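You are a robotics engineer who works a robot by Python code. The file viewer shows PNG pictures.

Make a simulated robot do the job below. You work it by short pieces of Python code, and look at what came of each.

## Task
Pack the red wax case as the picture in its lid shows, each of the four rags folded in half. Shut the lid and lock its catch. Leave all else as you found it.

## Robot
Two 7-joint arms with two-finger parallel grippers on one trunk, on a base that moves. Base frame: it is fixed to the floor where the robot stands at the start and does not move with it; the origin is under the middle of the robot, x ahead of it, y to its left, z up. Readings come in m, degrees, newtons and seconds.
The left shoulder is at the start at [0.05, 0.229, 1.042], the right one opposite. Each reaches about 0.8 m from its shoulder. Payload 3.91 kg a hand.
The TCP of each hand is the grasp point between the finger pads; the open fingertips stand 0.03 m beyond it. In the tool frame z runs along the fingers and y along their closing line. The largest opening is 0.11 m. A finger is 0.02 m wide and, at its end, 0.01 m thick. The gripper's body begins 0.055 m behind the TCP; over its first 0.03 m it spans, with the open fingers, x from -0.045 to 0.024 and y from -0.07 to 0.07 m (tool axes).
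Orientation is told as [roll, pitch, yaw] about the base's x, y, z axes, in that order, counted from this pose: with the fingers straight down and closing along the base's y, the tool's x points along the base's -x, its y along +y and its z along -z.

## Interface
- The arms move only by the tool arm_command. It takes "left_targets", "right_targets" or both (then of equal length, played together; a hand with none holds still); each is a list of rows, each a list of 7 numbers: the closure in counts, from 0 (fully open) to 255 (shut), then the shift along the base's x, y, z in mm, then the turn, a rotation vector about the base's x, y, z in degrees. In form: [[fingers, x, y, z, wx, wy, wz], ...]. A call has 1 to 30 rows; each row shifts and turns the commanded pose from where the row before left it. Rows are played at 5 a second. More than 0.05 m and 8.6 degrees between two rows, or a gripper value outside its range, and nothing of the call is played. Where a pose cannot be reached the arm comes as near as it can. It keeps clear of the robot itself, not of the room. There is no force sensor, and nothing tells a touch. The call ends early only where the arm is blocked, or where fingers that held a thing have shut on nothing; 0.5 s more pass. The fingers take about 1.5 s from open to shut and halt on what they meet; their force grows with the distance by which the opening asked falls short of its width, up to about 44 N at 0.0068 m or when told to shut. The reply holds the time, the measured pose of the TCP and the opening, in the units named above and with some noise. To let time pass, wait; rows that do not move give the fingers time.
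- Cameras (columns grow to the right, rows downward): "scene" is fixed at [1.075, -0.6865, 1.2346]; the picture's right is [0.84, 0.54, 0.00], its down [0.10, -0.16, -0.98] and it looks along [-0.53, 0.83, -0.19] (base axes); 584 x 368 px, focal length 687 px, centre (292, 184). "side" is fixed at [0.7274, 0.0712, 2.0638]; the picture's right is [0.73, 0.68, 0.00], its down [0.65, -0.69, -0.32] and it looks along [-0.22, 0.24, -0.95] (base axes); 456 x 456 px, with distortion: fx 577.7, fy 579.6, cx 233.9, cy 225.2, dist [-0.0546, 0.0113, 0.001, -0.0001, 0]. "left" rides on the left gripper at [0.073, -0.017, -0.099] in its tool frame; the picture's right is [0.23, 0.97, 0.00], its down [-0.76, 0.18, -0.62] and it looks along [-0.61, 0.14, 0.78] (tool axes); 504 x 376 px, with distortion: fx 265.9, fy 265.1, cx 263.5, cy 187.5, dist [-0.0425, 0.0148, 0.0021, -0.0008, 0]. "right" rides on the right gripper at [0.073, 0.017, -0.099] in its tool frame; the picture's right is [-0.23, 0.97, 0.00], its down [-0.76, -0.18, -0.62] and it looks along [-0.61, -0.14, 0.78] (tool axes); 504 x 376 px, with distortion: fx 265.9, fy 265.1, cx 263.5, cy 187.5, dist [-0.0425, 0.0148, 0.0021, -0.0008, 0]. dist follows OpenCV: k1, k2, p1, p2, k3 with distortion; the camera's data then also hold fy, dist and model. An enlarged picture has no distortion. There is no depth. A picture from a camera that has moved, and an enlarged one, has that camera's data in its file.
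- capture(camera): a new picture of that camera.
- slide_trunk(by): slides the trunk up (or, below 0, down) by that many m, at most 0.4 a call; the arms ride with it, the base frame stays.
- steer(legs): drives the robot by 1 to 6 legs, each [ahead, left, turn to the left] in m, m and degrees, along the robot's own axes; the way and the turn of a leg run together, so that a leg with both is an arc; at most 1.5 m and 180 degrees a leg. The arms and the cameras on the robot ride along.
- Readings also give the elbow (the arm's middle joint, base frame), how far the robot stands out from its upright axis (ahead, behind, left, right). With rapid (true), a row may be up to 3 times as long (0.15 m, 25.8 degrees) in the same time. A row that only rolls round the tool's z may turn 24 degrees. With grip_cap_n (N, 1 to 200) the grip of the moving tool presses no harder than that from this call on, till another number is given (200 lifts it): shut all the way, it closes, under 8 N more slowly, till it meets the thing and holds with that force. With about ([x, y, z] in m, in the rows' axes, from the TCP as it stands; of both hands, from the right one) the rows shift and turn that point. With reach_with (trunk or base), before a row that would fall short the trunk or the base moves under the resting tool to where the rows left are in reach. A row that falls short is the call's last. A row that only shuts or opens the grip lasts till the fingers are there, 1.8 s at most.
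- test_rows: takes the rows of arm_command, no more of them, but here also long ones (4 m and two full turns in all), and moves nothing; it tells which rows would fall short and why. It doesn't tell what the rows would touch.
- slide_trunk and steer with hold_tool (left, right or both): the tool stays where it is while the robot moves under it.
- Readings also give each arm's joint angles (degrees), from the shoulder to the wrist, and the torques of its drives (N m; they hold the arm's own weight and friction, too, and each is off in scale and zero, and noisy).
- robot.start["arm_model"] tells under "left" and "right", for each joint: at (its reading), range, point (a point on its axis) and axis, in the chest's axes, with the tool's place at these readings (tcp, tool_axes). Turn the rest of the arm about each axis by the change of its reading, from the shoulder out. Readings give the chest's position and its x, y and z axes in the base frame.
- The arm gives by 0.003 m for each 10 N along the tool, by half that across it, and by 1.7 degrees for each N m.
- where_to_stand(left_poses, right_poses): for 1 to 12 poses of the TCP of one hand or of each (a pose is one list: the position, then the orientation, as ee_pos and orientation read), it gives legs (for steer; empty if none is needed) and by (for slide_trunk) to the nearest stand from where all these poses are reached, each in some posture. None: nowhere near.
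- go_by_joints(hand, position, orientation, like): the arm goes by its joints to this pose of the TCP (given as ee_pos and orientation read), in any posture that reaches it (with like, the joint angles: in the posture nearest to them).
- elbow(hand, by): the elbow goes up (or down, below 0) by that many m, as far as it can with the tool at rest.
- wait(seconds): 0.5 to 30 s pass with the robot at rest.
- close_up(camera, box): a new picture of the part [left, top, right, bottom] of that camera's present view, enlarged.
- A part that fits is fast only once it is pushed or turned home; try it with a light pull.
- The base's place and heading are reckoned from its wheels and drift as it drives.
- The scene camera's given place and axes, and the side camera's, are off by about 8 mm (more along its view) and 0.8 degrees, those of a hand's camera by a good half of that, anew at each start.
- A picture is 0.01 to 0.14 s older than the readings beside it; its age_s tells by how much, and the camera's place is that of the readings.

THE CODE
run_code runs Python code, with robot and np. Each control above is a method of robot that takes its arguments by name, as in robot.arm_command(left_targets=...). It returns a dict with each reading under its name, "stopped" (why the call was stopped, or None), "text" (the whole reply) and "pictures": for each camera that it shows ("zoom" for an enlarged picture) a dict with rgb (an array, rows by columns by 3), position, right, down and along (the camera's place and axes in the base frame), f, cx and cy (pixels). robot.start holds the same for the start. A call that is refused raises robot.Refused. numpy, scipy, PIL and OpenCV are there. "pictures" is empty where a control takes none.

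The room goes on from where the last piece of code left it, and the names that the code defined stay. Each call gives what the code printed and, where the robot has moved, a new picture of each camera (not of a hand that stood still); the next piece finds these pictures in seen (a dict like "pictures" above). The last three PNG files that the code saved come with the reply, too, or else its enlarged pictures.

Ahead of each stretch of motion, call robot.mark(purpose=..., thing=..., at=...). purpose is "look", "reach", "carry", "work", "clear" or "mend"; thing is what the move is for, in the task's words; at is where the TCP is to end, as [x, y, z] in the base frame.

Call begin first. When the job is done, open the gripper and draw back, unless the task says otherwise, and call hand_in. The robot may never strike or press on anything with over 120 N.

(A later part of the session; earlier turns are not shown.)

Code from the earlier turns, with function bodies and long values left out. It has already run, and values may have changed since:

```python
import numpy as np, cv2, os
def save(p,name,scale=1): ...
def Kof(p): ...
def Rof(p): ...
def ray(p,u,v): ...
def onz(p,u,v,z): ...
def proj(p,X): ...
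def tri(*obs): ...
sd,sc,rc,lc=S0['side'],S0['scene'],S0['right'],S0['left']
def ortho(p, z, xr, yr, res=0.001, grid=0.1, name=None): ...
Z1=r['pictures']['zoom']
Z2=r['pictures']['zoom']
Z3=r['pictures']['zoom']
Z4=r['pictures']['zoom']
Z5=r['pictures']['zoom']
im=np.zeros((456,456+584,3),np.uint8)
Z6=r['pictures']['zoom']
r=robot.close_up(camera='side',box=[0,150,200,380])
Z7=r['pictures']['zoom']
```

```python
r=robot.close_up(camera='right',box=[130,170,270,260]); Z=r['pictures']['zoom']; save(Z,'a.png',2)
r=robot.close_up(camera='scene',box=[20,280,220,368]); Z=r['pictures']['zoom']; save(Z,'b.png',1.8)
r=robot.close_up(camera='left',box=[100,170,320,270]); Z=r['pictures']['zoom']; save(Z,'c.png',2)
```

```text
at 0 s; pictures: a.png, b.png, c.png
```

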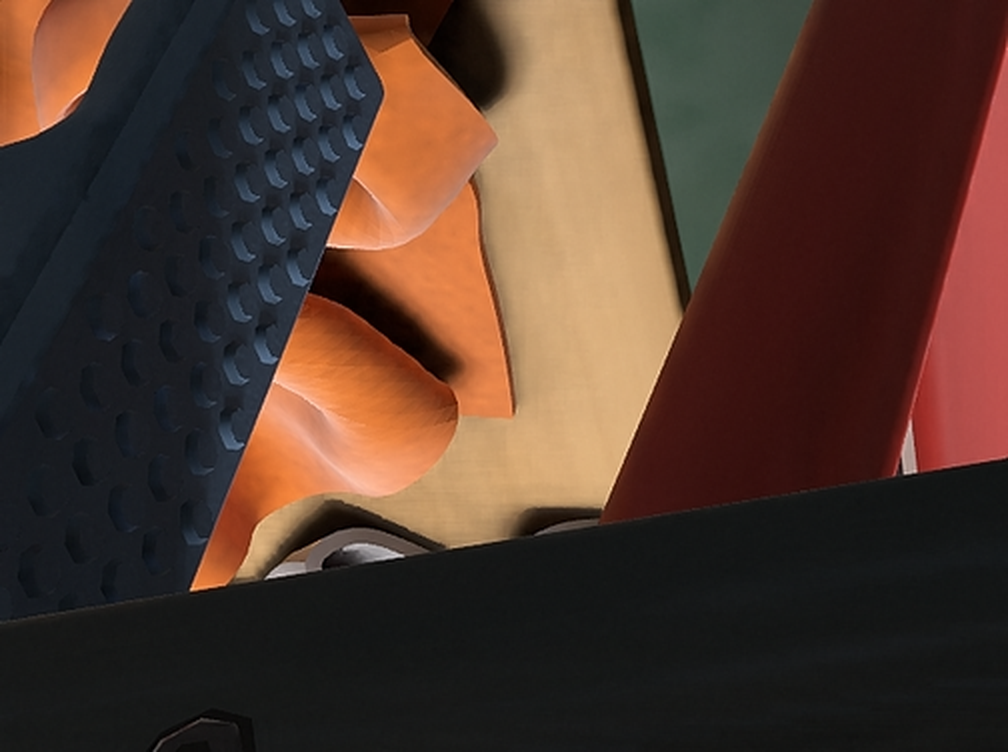

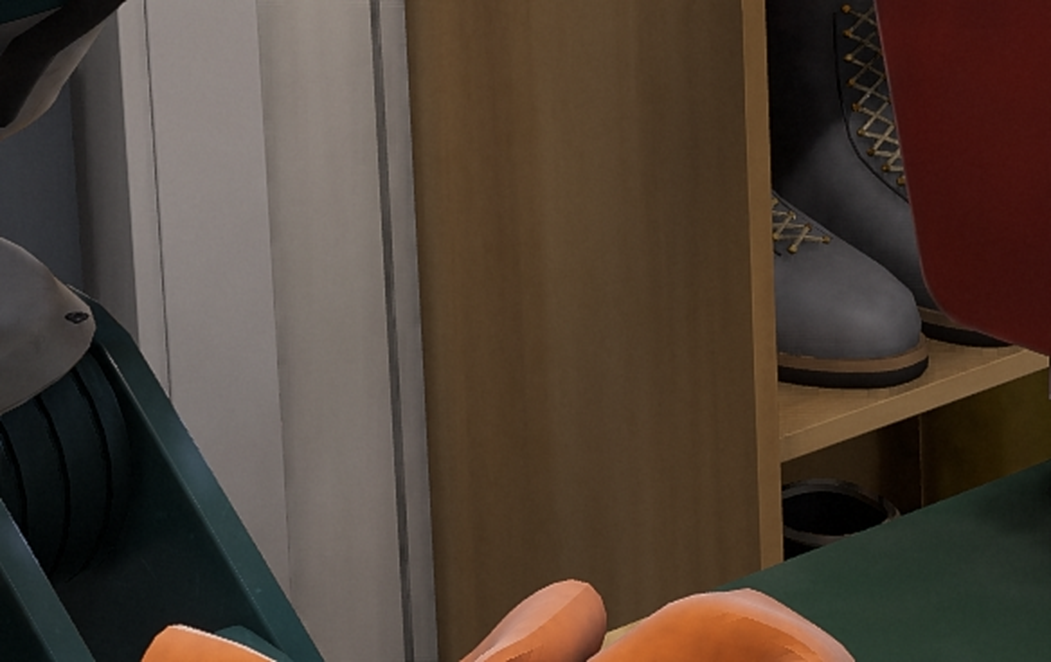

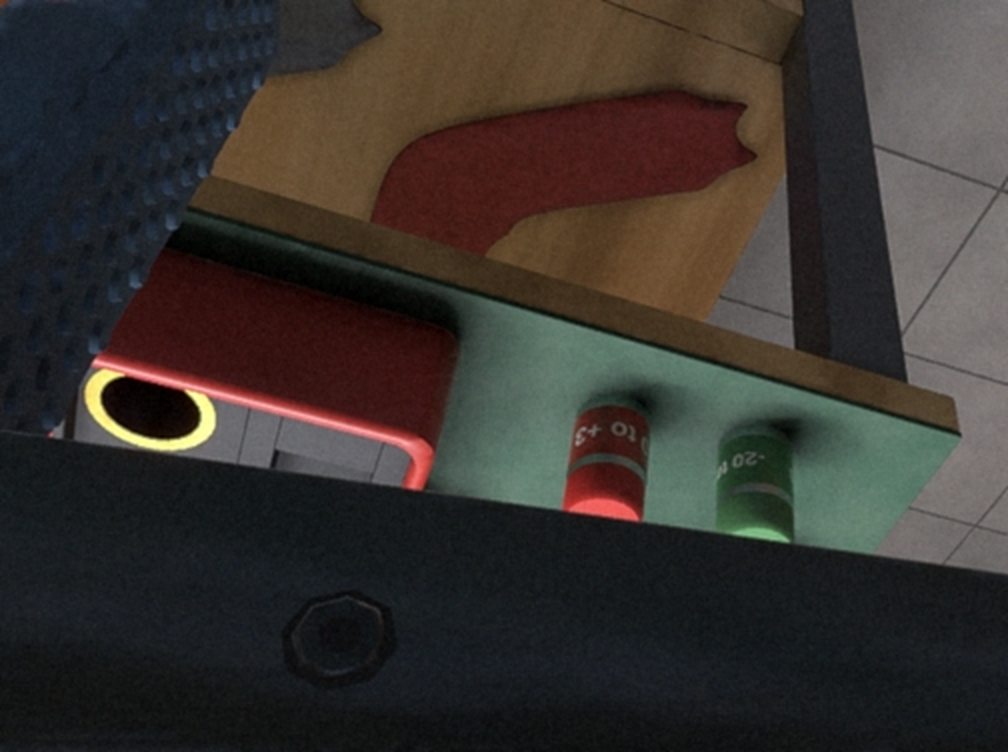

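```python
from scipy.spatial.transform import Rotation as Rot, Slerp
R0=np.diag([-1.,1,-1])
def RPY(r,p,y): return Rot.from_euler('xyz',[r,p,y],degrees=True).as_matrix()@R0
def toRPY(R): return Rot.from_matrix(R@R0).as_euler('xyz',degrees=True)
last=dict(robot.start)
cmd={h:[np.array(last[h+'_ee_pos'],float),RPY(*last[h+'_orientation']),0] for h in ('left','right')}
def sync(r,hands=('left','right')):
    for h in hands:
        cmd[h][0]=np.array(r[h+'_ee_pos'],float); cmd[h][1]=RPY(*r[h+'_orientation'])
def G(w): return int(round(np.clip(255*(1-w/0.11),0,255)))
def ang(Ra,Rb): return np.degrees(Rot.from_matrix(Rb@Ra.T).magnitude())
def plan(wps,step=0.04,astep=7.5):
    """wps: list of dict(left=(p,R,g), right=(p,R,g), n=min rows, step=..); None keeps."""
    hands=[h for h in ('left','right') if any(h in w for w in wps)]
    cur={h:[cmd[h][0].copy(),cmd[h][1].copy(),cmd[h][2]] for h in hands}
    rows={h:[] for h in hands}
    for w in wps:
        tg={}
        for h in hands:
            t=list(w.get(h,(None,None,None)))
            tg[h]=[np.array(t[0],float) if t[0] is not None else cur[h][0],t[1] if t[1] is not None else cur[h][1],t[2] if t[2] is not None else cur[h][2]]
        n=max([w.get('n',1)]+[int(np.ceil(max(np.linalg.norm(tg[h][0]-cur[h][0])/w.get('step',step),ang(cur[h][1],tg[h][1])/w.get('astep',astep))-1e-6)) for h in hands])
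        for h in hands:
            dp=(tg[h][0]-cur[h][0])/n*1000; dw=Rot.from_matrix(tg[h][1]@cur[h][1].T).as_rotvec(degrees=True)/n
            for i in range(n):
                g=tg[h][2] if not w.get('ramp') else cur[h][2]+(tg[h][2]-cur[h][2])*(i+1)/n
                rows[h].append([int(round(g))]+[float(round(x,3)) for x in dp]+[float(round(x,4)) for x in dw])
            cur[h]=tg[h]
    return rows,cur
def show(r):
    print('t',r.get('time_s'),'stopped:',r.get('stopped'))
    for h in ('left','right'):
        if h+'_ee_pos' in r: print(h,r[h+'_ee_pos'],r[h+'_orientation'],'w',r[h+'_gripper_width'],'err mm',np.round((np.array(r[h+'_ee_pos'])-cmd[h][0])*1000,1),'q',r[h+'_joint angles'],'elbow',r[h+'_elbow'])
    print('base',r.get('robot x, y, heading'),'chest',r.get('chest position'),'out',r.get('stands out'))
def test(wps,**k):
    rows,cur=plan(wps,**k)
    out=robot.test_rows(**{h+'_targets':rows[h] for h in rows}); print({h:len(rows[h]) for h in rows},out['text']); return out
def go(wps,quiet=False,step=0.04,astep=7.5,**kw):
    global last
    rows,cur=plan(wps,step,astep); N=len(next(iter(rows.values())))
    for i in range(0,N,30):
        r=robot.arm_command(**{h+'_targets':rows[h][i:i+30] for h in rows},**kw); last=r
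        if r['stopped']:
            print('STOPPED',r['text']); sync(r,list(rows))
            for h in rows: cmd[h][2]=rows[h][min(i+29,N-1)][0]
            return r
    for h in rows: cmd[h]=cur[h]
    if not quiet: show(r)
    return r
w=[dict(right=([0.42,-0.20,1.14],RPY(0,-8,20),None),left=([0.35,0.41,1.24],RPY(0,-14,-20),None)),
   dict(right=([0.50,-0.28,1.13],RPY(0,-22,45),None),left=([0.42,0.45,1.32],RPY(0,-25,-35),None))]
test(w)
d=np.array([0.165,0.986,0])
print(robot.where_to_stand(right_poses=[[0.67,-0.045,0.88,0,-72,80.5],[0.655,-0.13,0.91,0,-72,80.5],[0.66,0.18,0.91,0,-72,80.5]])['text'])
```

```text
{'left': 10, 'right': 10} left hand would fall short: row 10 (row 10: joint 2, 6 at its end (1 is at the shoulder); short by 0.004 m and 1.0 degrees; another posture of the arm reaches the last pose; with reach_with the robot looks for a place from which the rows are in reach)
right hand would fall short: row 9, 10 (row 9: joint 7 at its end (1 is at the shoulder); short by 0.005 m and 1.0 degrees; another posture of the arm reaches the last pose; with reach_with the robot looks for a place from which the rows are in reach)
legs: [[0.15, 0.075, 0.0]]
by: 0.0
at 0 s; pictures: scene, side
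```

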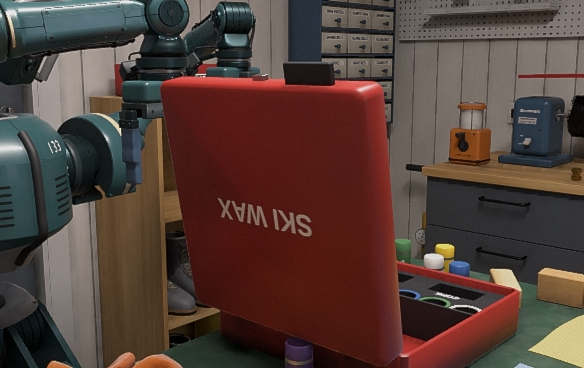

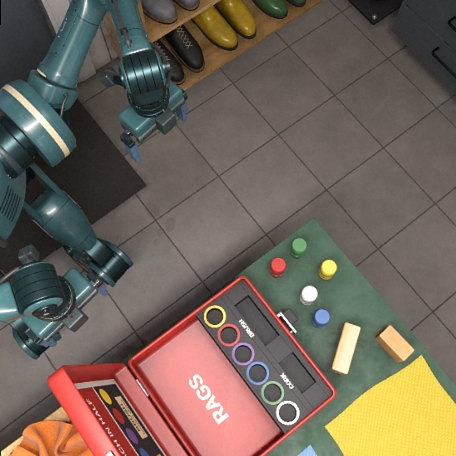

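```python
from scipy.optimize import least_squares
AM=robot.start['arm_model']
def fk(h,q,full=False):
    m=AM[h]; R=np.eye(3); t=np.zeros(3); pts=[]
    for i in range(7):
        a=np.array(m['axis'][i]); a=a/np.linalg.norm(a); p=np.array(m['point'][i])
        pts.append(R@p+t)
        Ri=Rot.from_rotvec(a*np.radians(q[i]-m['at'][i])).as_matrix()
        t=t+R@(p-Ri@p); R=R@Ri
    P=R@np.array(m['tcp'])+t; Rt=R@np.array(m['tool_axes']).T
    return (P,Rt,np.array(pts)) if full else (P,Rt)
def Rz(a): return Rot.from_euler('z',a,degrees=True).as_matrix()
def ik(h,p,R,base,q0=None,n=30,seed=0):
    """base=(x,y,heading,chest z); returns list of (margin,q,elbow)"""
    Rb=Rz(base[2]); c=np.array([base[0],base[1],base[3]])
    pl=Rb.T@(np.array(p)-c); Rl=Rb.T@R
    rg=np.array(AM[h]['range']); mid=rg.mean(1); half=(rg[:,1]-rg[:,0])/2
    def res(q,w):
        P,Rt=fk(h,q); return np.r_[(P-pl)*100,Rot.from_matrix(Rt@Rl.T).as_rotvec()*20,w*((q-mid)/half)**3] if q0 is None else np.r_[(P-pl)*100,Rot.from_matrix(Rt@Rl.T).as_rotvec()*20,w*0.3*(q-np.array(q0))/90]
    rng=np.random.default_rng(seed); out=[]
    for k in range(n if q0 is None else 1):
        qs=np.clip(q0,rg[:,0]+0.1,rg[:,1]-0.1) if q0 is not None else rng.uniform(rg[:,0],rg[:,1])*0.8+0.2*mid
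        s=least_squares(res,qs,bounds=(rg[:,0],rg[:,1]),args=(0.15,),max_nfev=60)
        e=np.linalg.norm(s.fun[:6])
        if e<0.15 or q0 is not None:
            q=s.x
            if not any(np.abs(q-o[1]).max()<15 for o in out):
                out.append((round(float(np.min(np.minimum(q-rg[:,0],rg[:,1]-q))),1),np.round(q,0),np.round(Rb@fk(h,q,True)[2][3]+c,3),round(e*10,1)))
    return sorted(out,key=lambda o:-o[0])
import time
t=time.time()
for h in ('left','right'):
    P,Rt,pts=fk(h,AM[h]['at'],True); print(h,np.linalg.norm(pts[3]-pts[1]),np.linalg.norm(pts[5]-pts[3]),np.linalg.norm(P-pts[5]))
B=(0.17,0.0,-9.5,1.04)
for p,R in [([0.67,-0.045,0.88],RPY(0,-72,80.5)),([0.66,0.18,0.91],RPY(0,-72,80.5)),([0.66,0.18,0.91],RPY(0,-72,30)),([0.5,-0.28,1.13],RPY(0,-22,45))]:
    print(p); [print('  ',o) for o in ik('right',p,R,B,n=14)]
print('left'); [print('  ',o) for o in ik('left',[0.5,0.45,1.28],RPY(0,-25,-35),B,n=14)]
print(time.time()-t)
```

```text
left 0.31064658375716925 0.300615468663873 0.19001021025197568
right 0.3106346085033025 0.3006152524407237 0.19000065789359782
[0.67, -0.045, 0.88]
   (55.0, array([ 74.,  32., -86.,  87., -37.,  37., 107.]), array([ 0.417, -0.423,  0.968]), np.float64(0.0))
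   (43.0, array([ 47.,  20., -43.,  87., 100., -61., -54.]), array([ 0.39 , -0.363,  0.849]), np.float64(0.0))
   (15.5, array([ 105.,   23., -131.,   87., -145.,  -36., -123.]), array([ 0.446, -0.386,  1.1  ]), np.float64(0.0))
[0.66, 0.18, 0.91]
   (21.3, array([  89.,   -2., -103.,   74.,  -20.,   15.,  109.]), array([ 0.491, -0.257,  1.033]), np.float64(0.0))
   (20.4, array([ 67.,  -3., -72.,  74.,  97., -34., -36.]), array([ 0.47 , -0.249,  0.925]), np.float64(0.0))
   (16.1, array([ 102.,   -7., -121.,   74., -134.,  -19., -120.]), array([ 0.487, -0.23 ,  1.095]), np.float64(0.0))
[0.66, 0.18, 0.91]
   (12.8, array([ 69., -10., -85.,  89.,   4., -62.,  71.]), array([ 0.473, -0.207,  0.935]), np.float64(0.0))
   (0.0, array([  96.,  -13., -108.,   89., -164.,   58.,  -79.]), array([ 0.489, -0.195,  1.064]), np.float64(0.0))
[0.5, -0.28, 1.13]
   (16.6, array([127.,  60., -82., 108., 122., -98.,   4.]), array([ 0.273, -0.512,  1.145]), np.float64(0.0))
   (11.3, array([ -4., 134.,  33., 108., -33.,  75., 161.]), array([ 0.178, -0.45 ,  1.263]), np.float64(0.0))
   (0.0, array([ 161.,   56., -125.,  108.,  -45.,   83.,  172.]), array([ 0.212, -0.489,  1.214]), np.float64(0.0))
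   (0.0, array([ 112.,   58.,  -63.,  108.,  -63.,  105., -172.]), array([ 0.301, -0.51 ,  1.117]), np.float64(0.0))
left
   (5.0, array([ 25., 137.,  -1.,  68., -35., 110., 144.]), array([0.216, 0.439, 1.254]), np.float64(0.0))
   (0.0, array([ 163.,    2.,   91.,   68., -136., -115.,  -99.]), array([0.35 , 0.232, 1.336]), np.float64(0.0))
   (0.0, array([  24.,  129.,   12.,   68.,  136., -115.,  -29.]), array([0.234, 0.462, 1.231]), np.float64(0.0))
   (0.0, array([163.,   2.,  91.,  68.,  44., 115.,  82.]), array([0.35 , 0.232, 1.336]), np.float64(0.0))
3.240821599960327
at 0 s; pictures: none, as the robot has not moved
```

```python
w=[dict(right=([0.44,-0.27,1.12],RPY(0,-18,15),None),left=([0.46,0.46,1.20],RPY(0,-32,-30),None))]
test(w)
B0=(0,0,0,1.042)
def follow(h,wps,base,q0,pr=True):
    rows,cur=plan([{**{k:v for k,v in w.items() if k not in('left','right')},h:w.get(h,(None,None,None))} for w in wps])
    p=cmd[h][0].copy();R=cmd[h][1].copy();q=np.array(q0,float);worst=999;emax=0
    for r in rows[h]:
        p=p+np.array(r[1:4])/1000;R=Rot.from_rotvec(r[4:7],degrees=True).as_matrix()@R
        o=ik(h,p,R,base,q0=q)[0];q=o[1];worst=min(worst,o[0]);emax=max(emax,o[3])
    if pr: print(h,'worst margin',worst,'err',emax,'end',o)
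    return q
follow('left',w,B0,last['left_joint angles']);follow('right',w,B0,last['right_joint angles'])
```

```text
{'left': 8, 'right': 8} every row is in reach
left worst margin 13.1 err 0 end (22.4, array([-14., 125.,  34.,  66., 134., -89., -29.]), array([0.111, 0.478, 1.218]), np.float64(0.0))
right worst margin 17.2 err 0 end (17.2, array([ 135.,   56.,  -99.,   99.,  -69.,   98., -150.]), array([ 0.188, -0.475,  1.173]), np.float64(0.0))
at 0 s; pictures: scene, side
```

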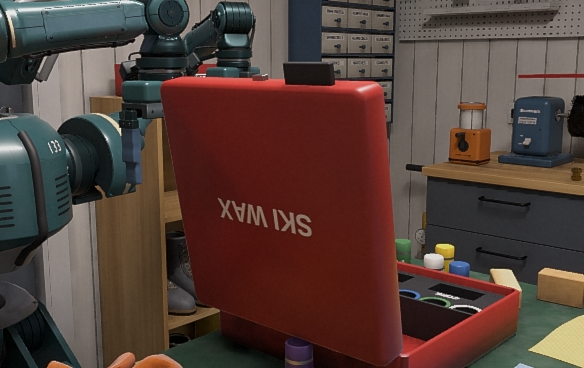

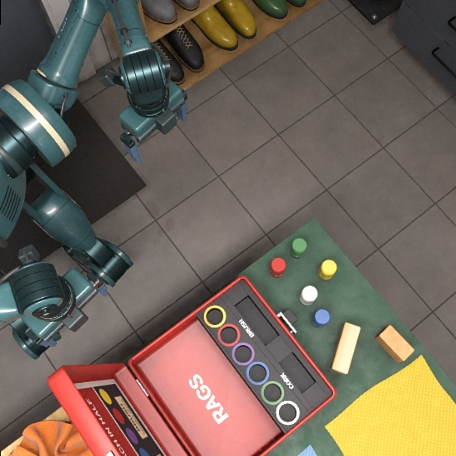

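```python
robot.mark(purpose='look',thing='purple wax tin behind the lid, the picture in the lid and the rags',at=[0.44,-0.27,1.12])
w=[dict(right=([0.40,-0.13,1.11],RPY(0,-8,6),None),left=([0.37,0.41,1.16],RPY(0,-16,-15),None)),
   dict(right=([0.44,-0.27,1.12],RPY(0,-18,15),None),left=([0.46,0.46,1.20],RPY(0,-32,-30),None))]
r=go(w)
P1={k:robot.capture(camera=k)['pictures'][k] for k in ('left','right','side','scene')}
save(P1['left'],'a.png',2.2); save(P1['right'],'b.png',2.2)
```

```text
t 2.1 stopped: None
left [0.4604, 0.4602, 1.2002] [-0.1, -32.1, -29.9] w 0.11 err mm [0.4 0.2 0.2] q [-14.6, 124.0, 35.4, 65.7, 132.7, -89.6, -28.8] elbow [0.1119, 0.48, 1.2149]
right [0.4402, -0.2707, 1.1199] [-0.1, -18.0, 15.3] w 0.11 err mm [ 0.2 -0.7 -0.1] q [134.5, 56.0, -98.9, 99.3, -69.5, 97.8, -150.3] elbow [0.188, -0.4751, 1.173]
base [0.0013, -0.0017, -0.0] chest [-0.0, 0.0003, 1.0425] out [0.52, 0.3, 0.56, 0.54]
at 2 s; pictures: scene, right, left, side, a.png, b.png
```

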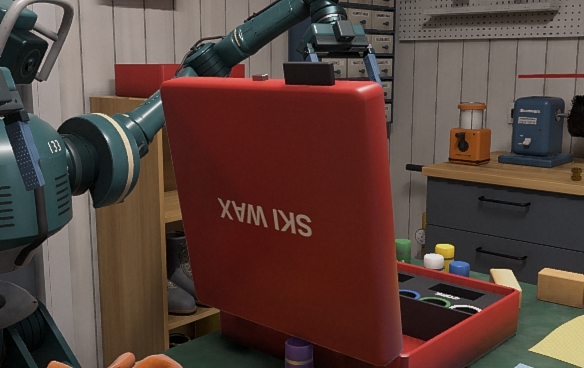

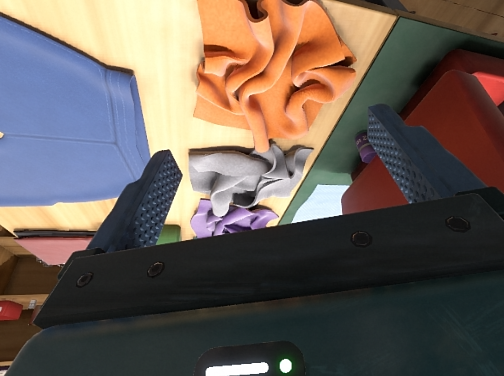

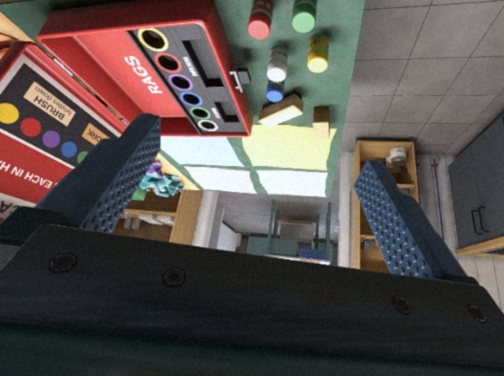

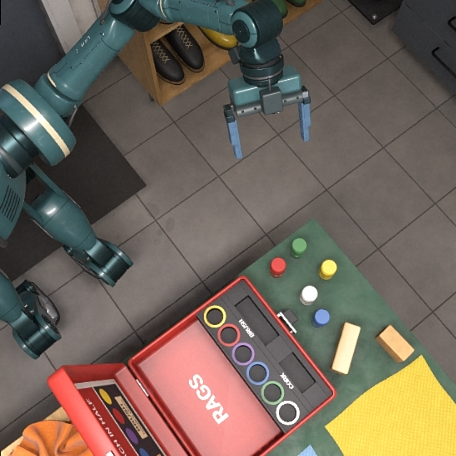

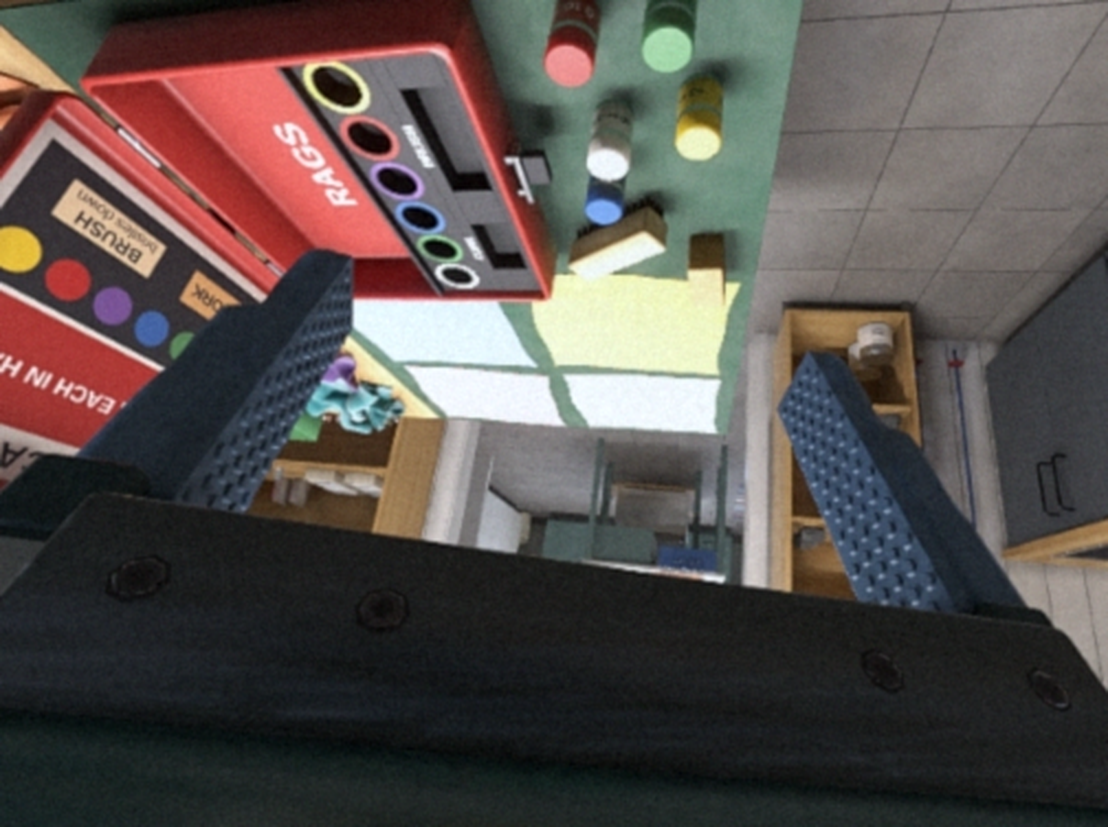

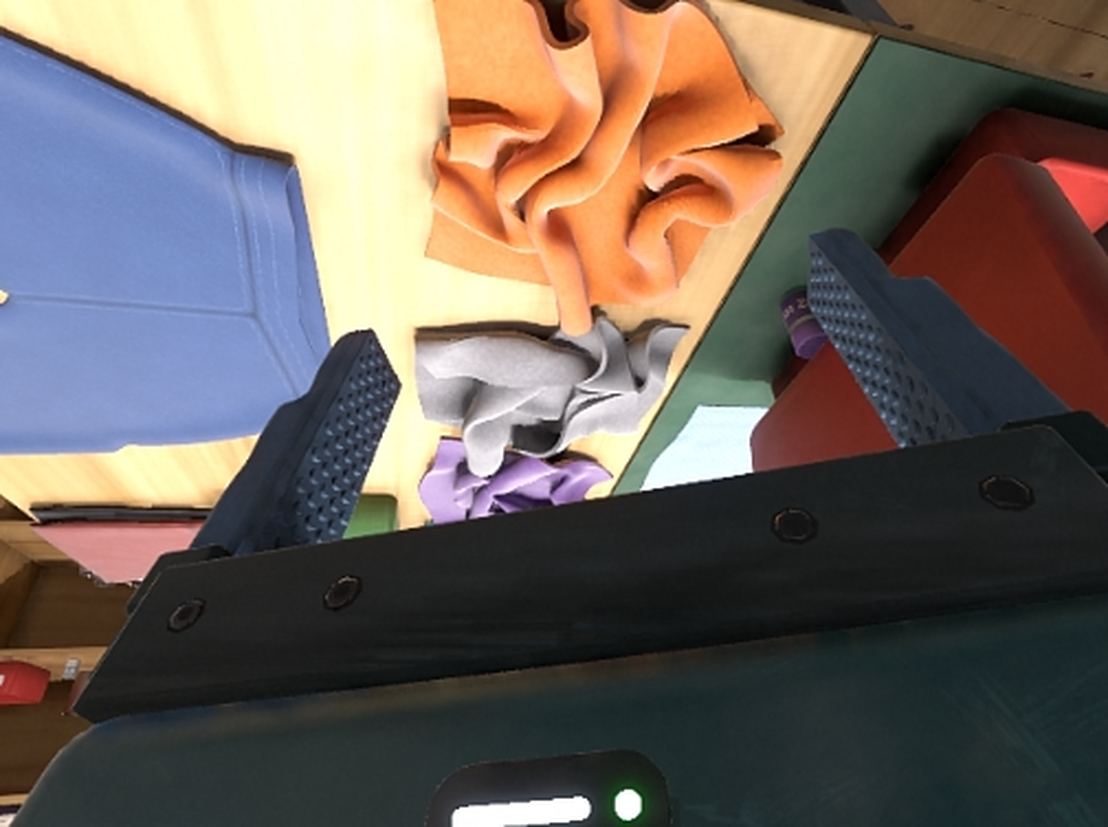

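```python
def cu(cam,box,name=None,s=2,rot=0):
    Z=robot.close_up(camera=cam,box=box)['pictures']['zoom']
    if name: save(np.ascontiguousarray(np.rot90(Z['rgb'],rot)),name,s)
    return Z
La=cu('left',[0,35,150,235],'a.png',2,2)
Lb=cu('left',[150,90,350,210],'b.png')
Ra=cu('right',[270,90,430,230],'c.png')
```

```text
at 2 s; pictures: a.png, b.png, c.png
```

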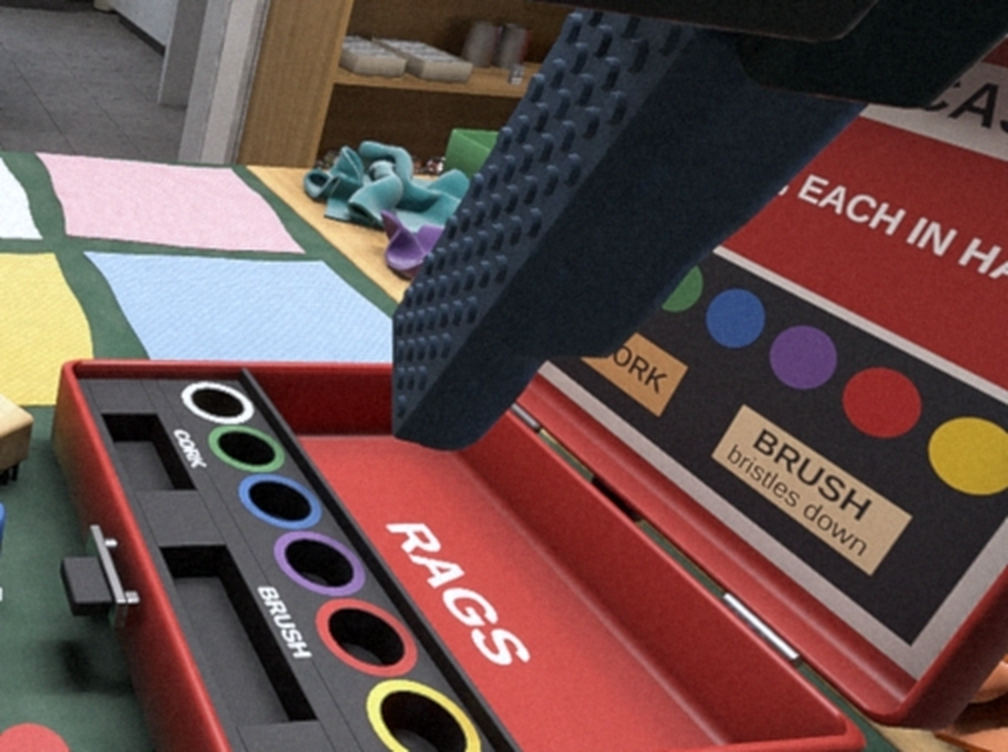

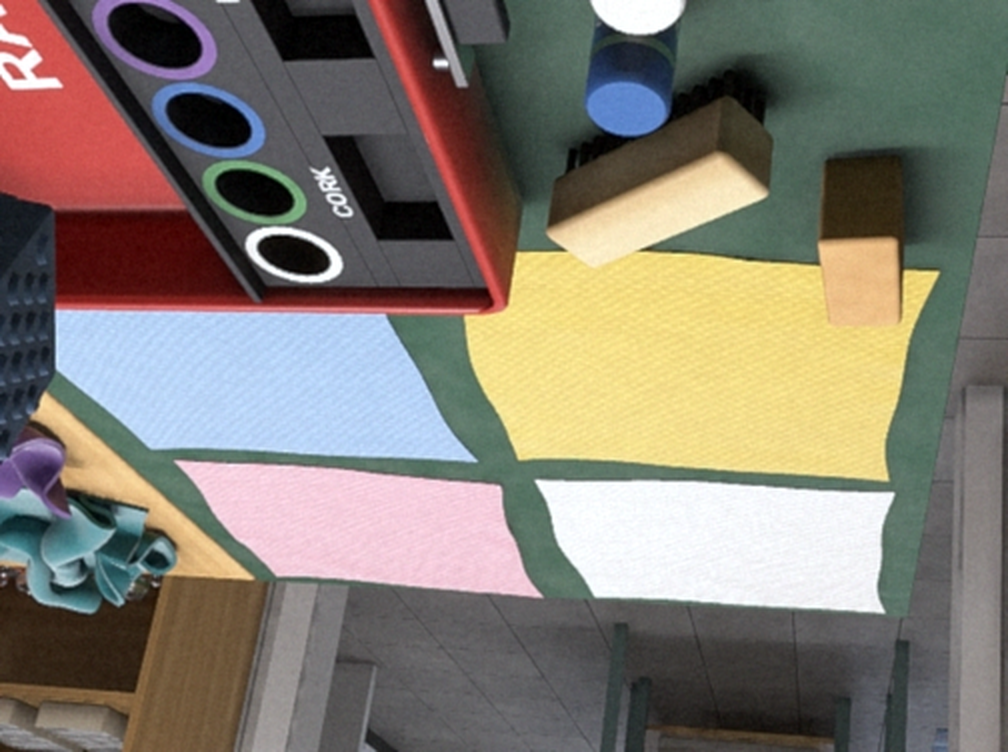

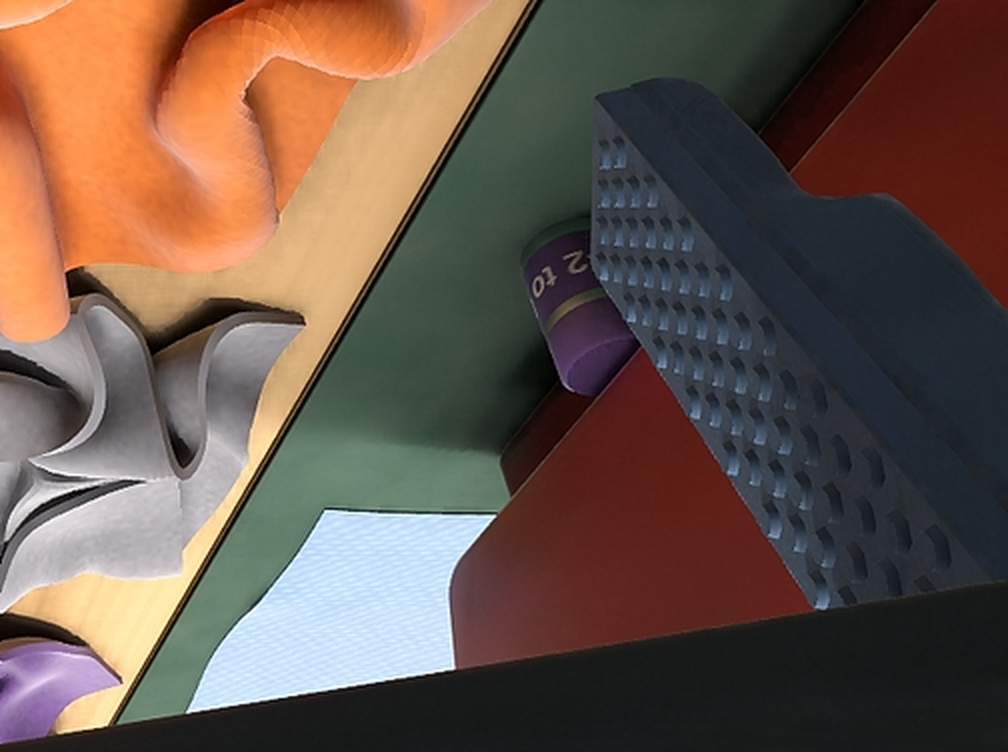

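```python
Sa=cu('side',[190,225,425,456],'a.png',2.4)
Lc=cu('left',[120,0,350,150],'b.png',2.2)
Ca=cu('scene',[385,225,584,368],'c.png',2)
```

```text
at 2 s; pictures: a.png, b.png, c.png
```

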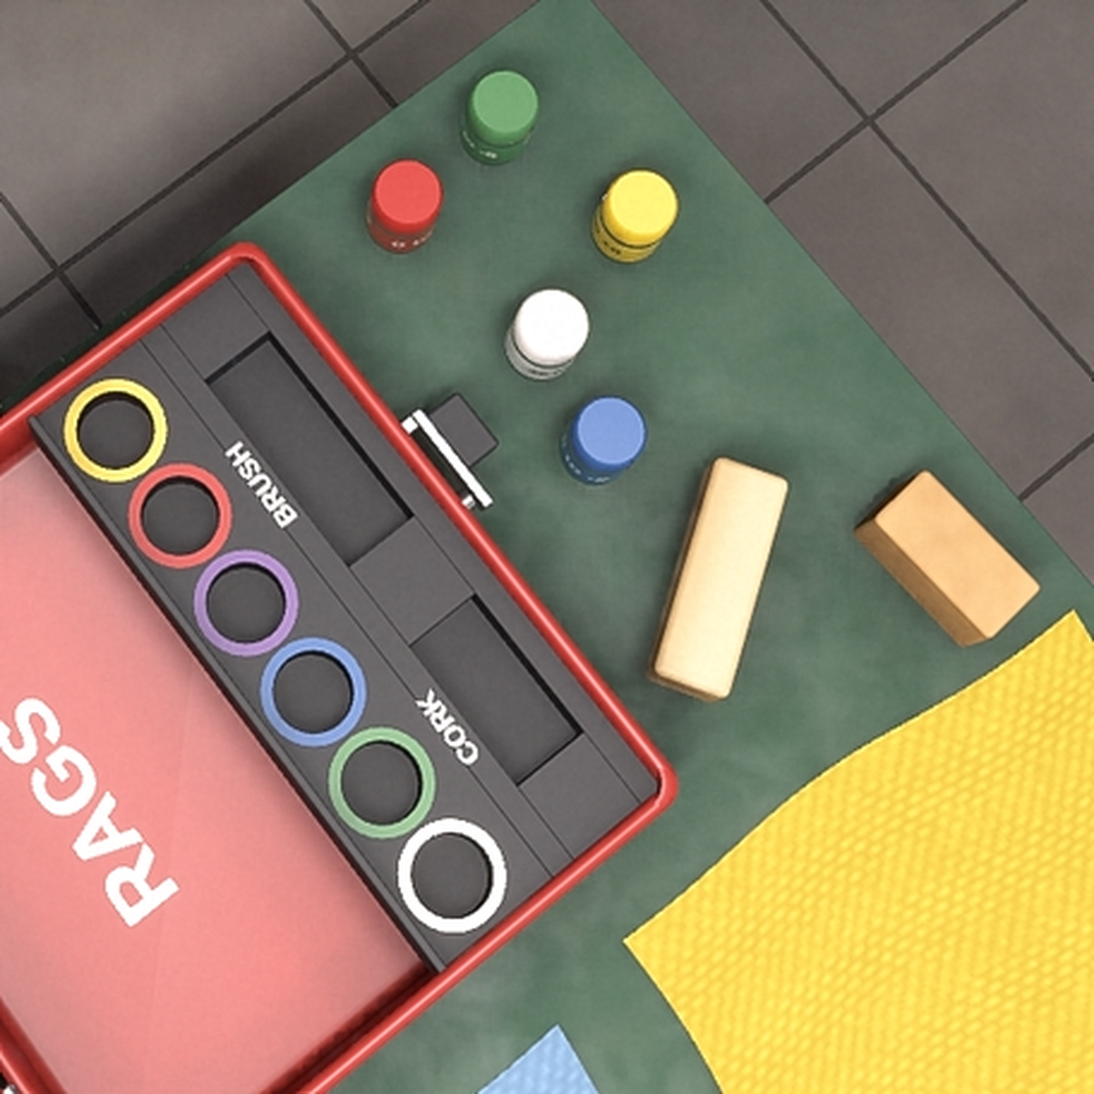

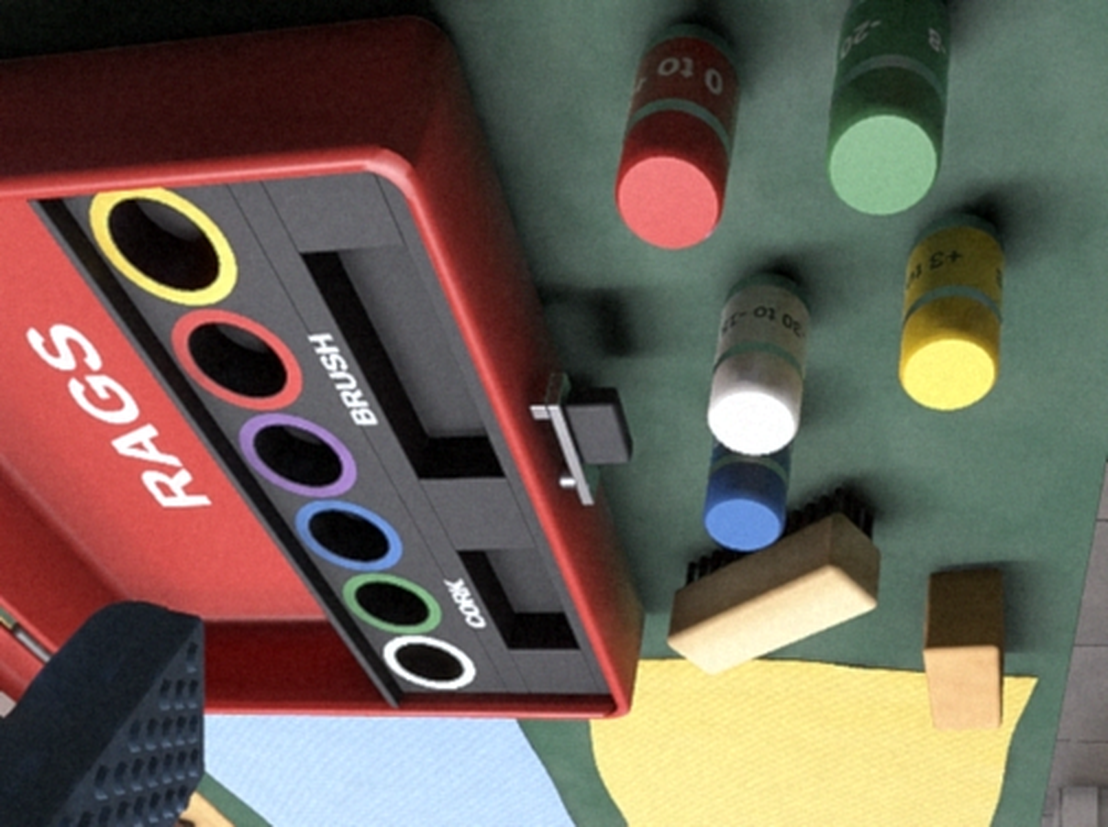

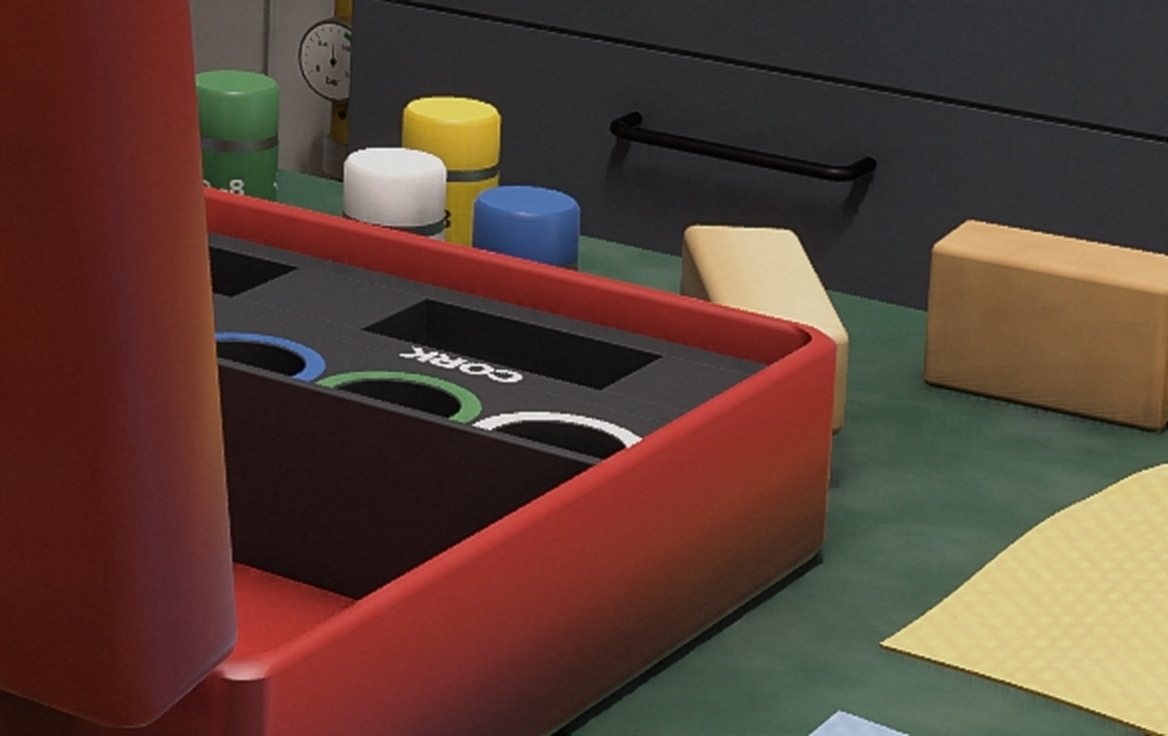

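```python
Sb=cu('side',[215,70,325,180],'a.png',2)
Cb=cu('scene',[0,90,160,200],'b.png',1.8)
Rb_=cu('right',[340,0,504,120],'c.png',2)
for h in ('left','right'):
    p,R,_=cmd[h]
    tips=[p+R@np.array([0,s*0.06,0.03]) for s in(1,-1)]
    print(h,proj(Sb,tips)*2,proj(Cb,tips)*1.8)
```

```text
left [[795.7368 534.9398]
 [245.6362 685.6578]] [[2264.4342  -54.4288]
 [1932.4204  -45.9202]]
right [[-1950.8201  2929.5838]
 [-2337.5039  3531.9726]] [[ 212.545   543.6134]
 [-285.7255  680.9108]]
at 2 s; pictures: a.png, b.png, c.png
```

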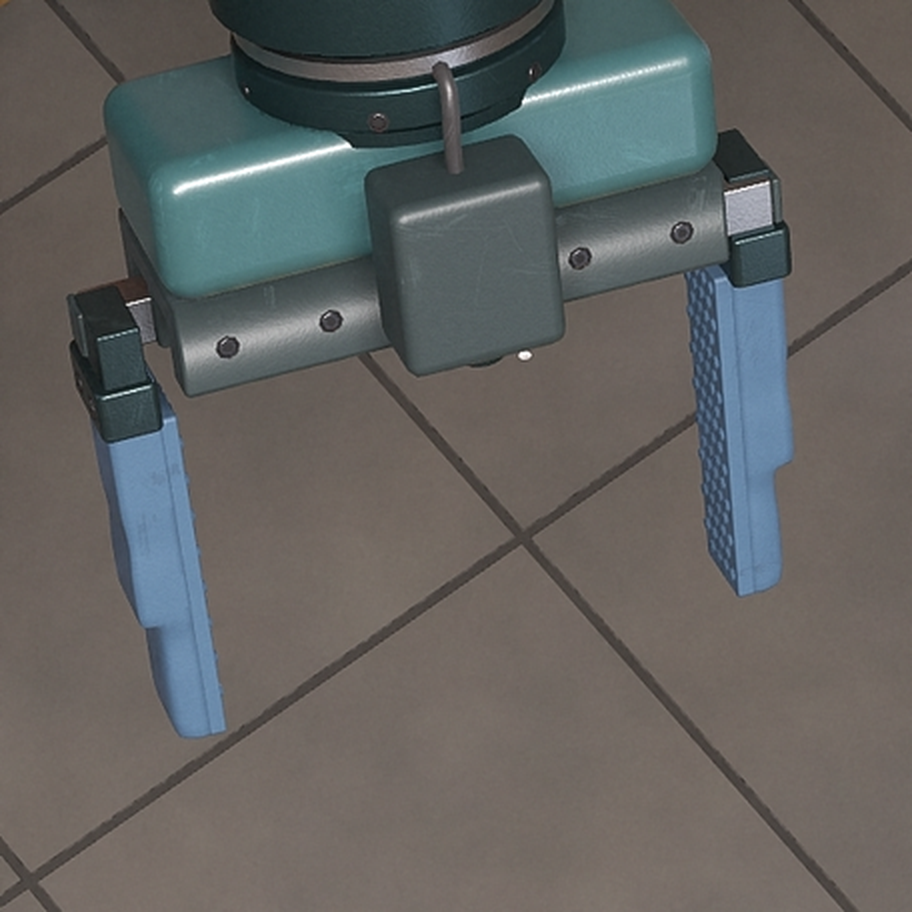

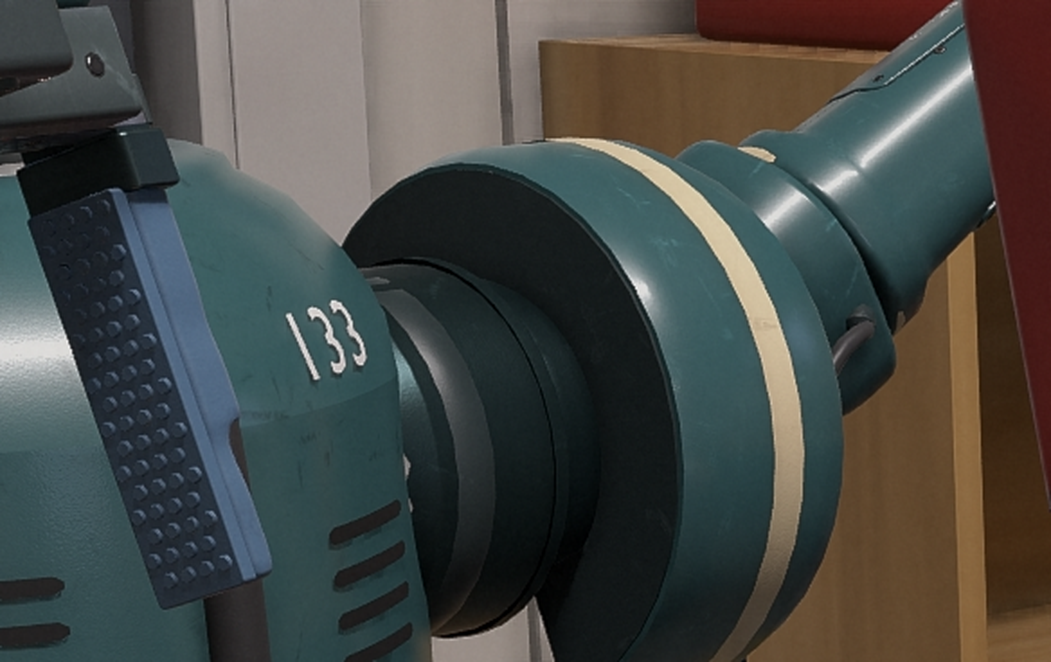

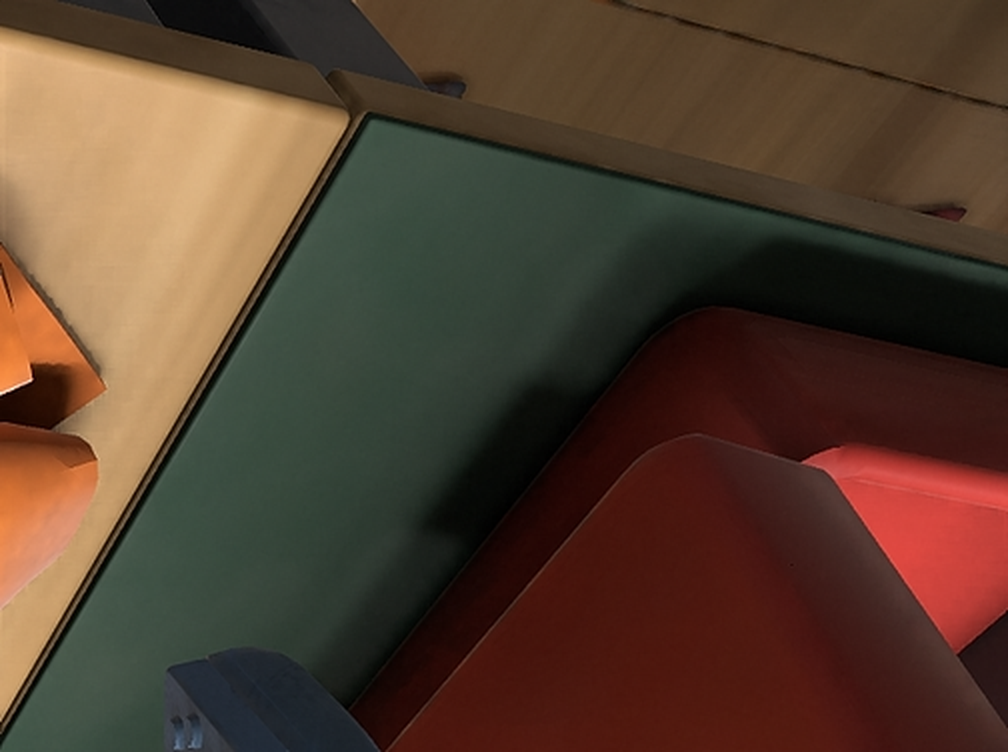

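```python
F={}
F['l1']=cu('left',[120,100,204,163]);F['l2']=cu('left',[330,145,414,208]);F['r1']=cu('right',[125,135,209,198]);F['r2']=cu('right',[340,90,424,153])
im=np.vstack([np.hstack([F['l1']['rgb'],F['l2']['rgb']]),np.hstack([F['r1']['rgb'],F['r2']['rgb']])])
im=(255*(im/255.)**0.6).astype(np.uint8)
save(im,'a.png',1)
for k,h,s in (('l1','left',-1),('l2','left',1),('r1','right',-1),('r2','right',1)):
    p=np.array(last[h+'_ee_pos']);R=RPY(*last[h+'_orientation'])
    print(k,proj(F[k],[p+R@np.array([x,s*0.055,0.03]) for x in(0.01,-0.01)]).ravel(),F[k]['position'],R.T@(F[k]['position']-p))
```

```text
l1 [253.5607  75.4115 255.2682 272.879 ] [0.3522 0.5033 1.2447] [ 0.074  -0.0167 -0.0989]
l2 [185.6954  56.262   99.0264 217.227 ] [0.3522 0.5033 1.2447] [ 0.074  -0.0167 -0.0989]
r1 [240.8101 125.0095 328.4568 286.2467] [ 0.3379 -0.2805  1.1904] [ 0.0745  0.0174 -0.0984]
r2 [142.3508 147.0779 141.2939 342.2008] [ 0.3379 -0.2805  1.1904] [ 0.0745  0.0174 -0.0984]
at 2 s; pictures: a.png
```

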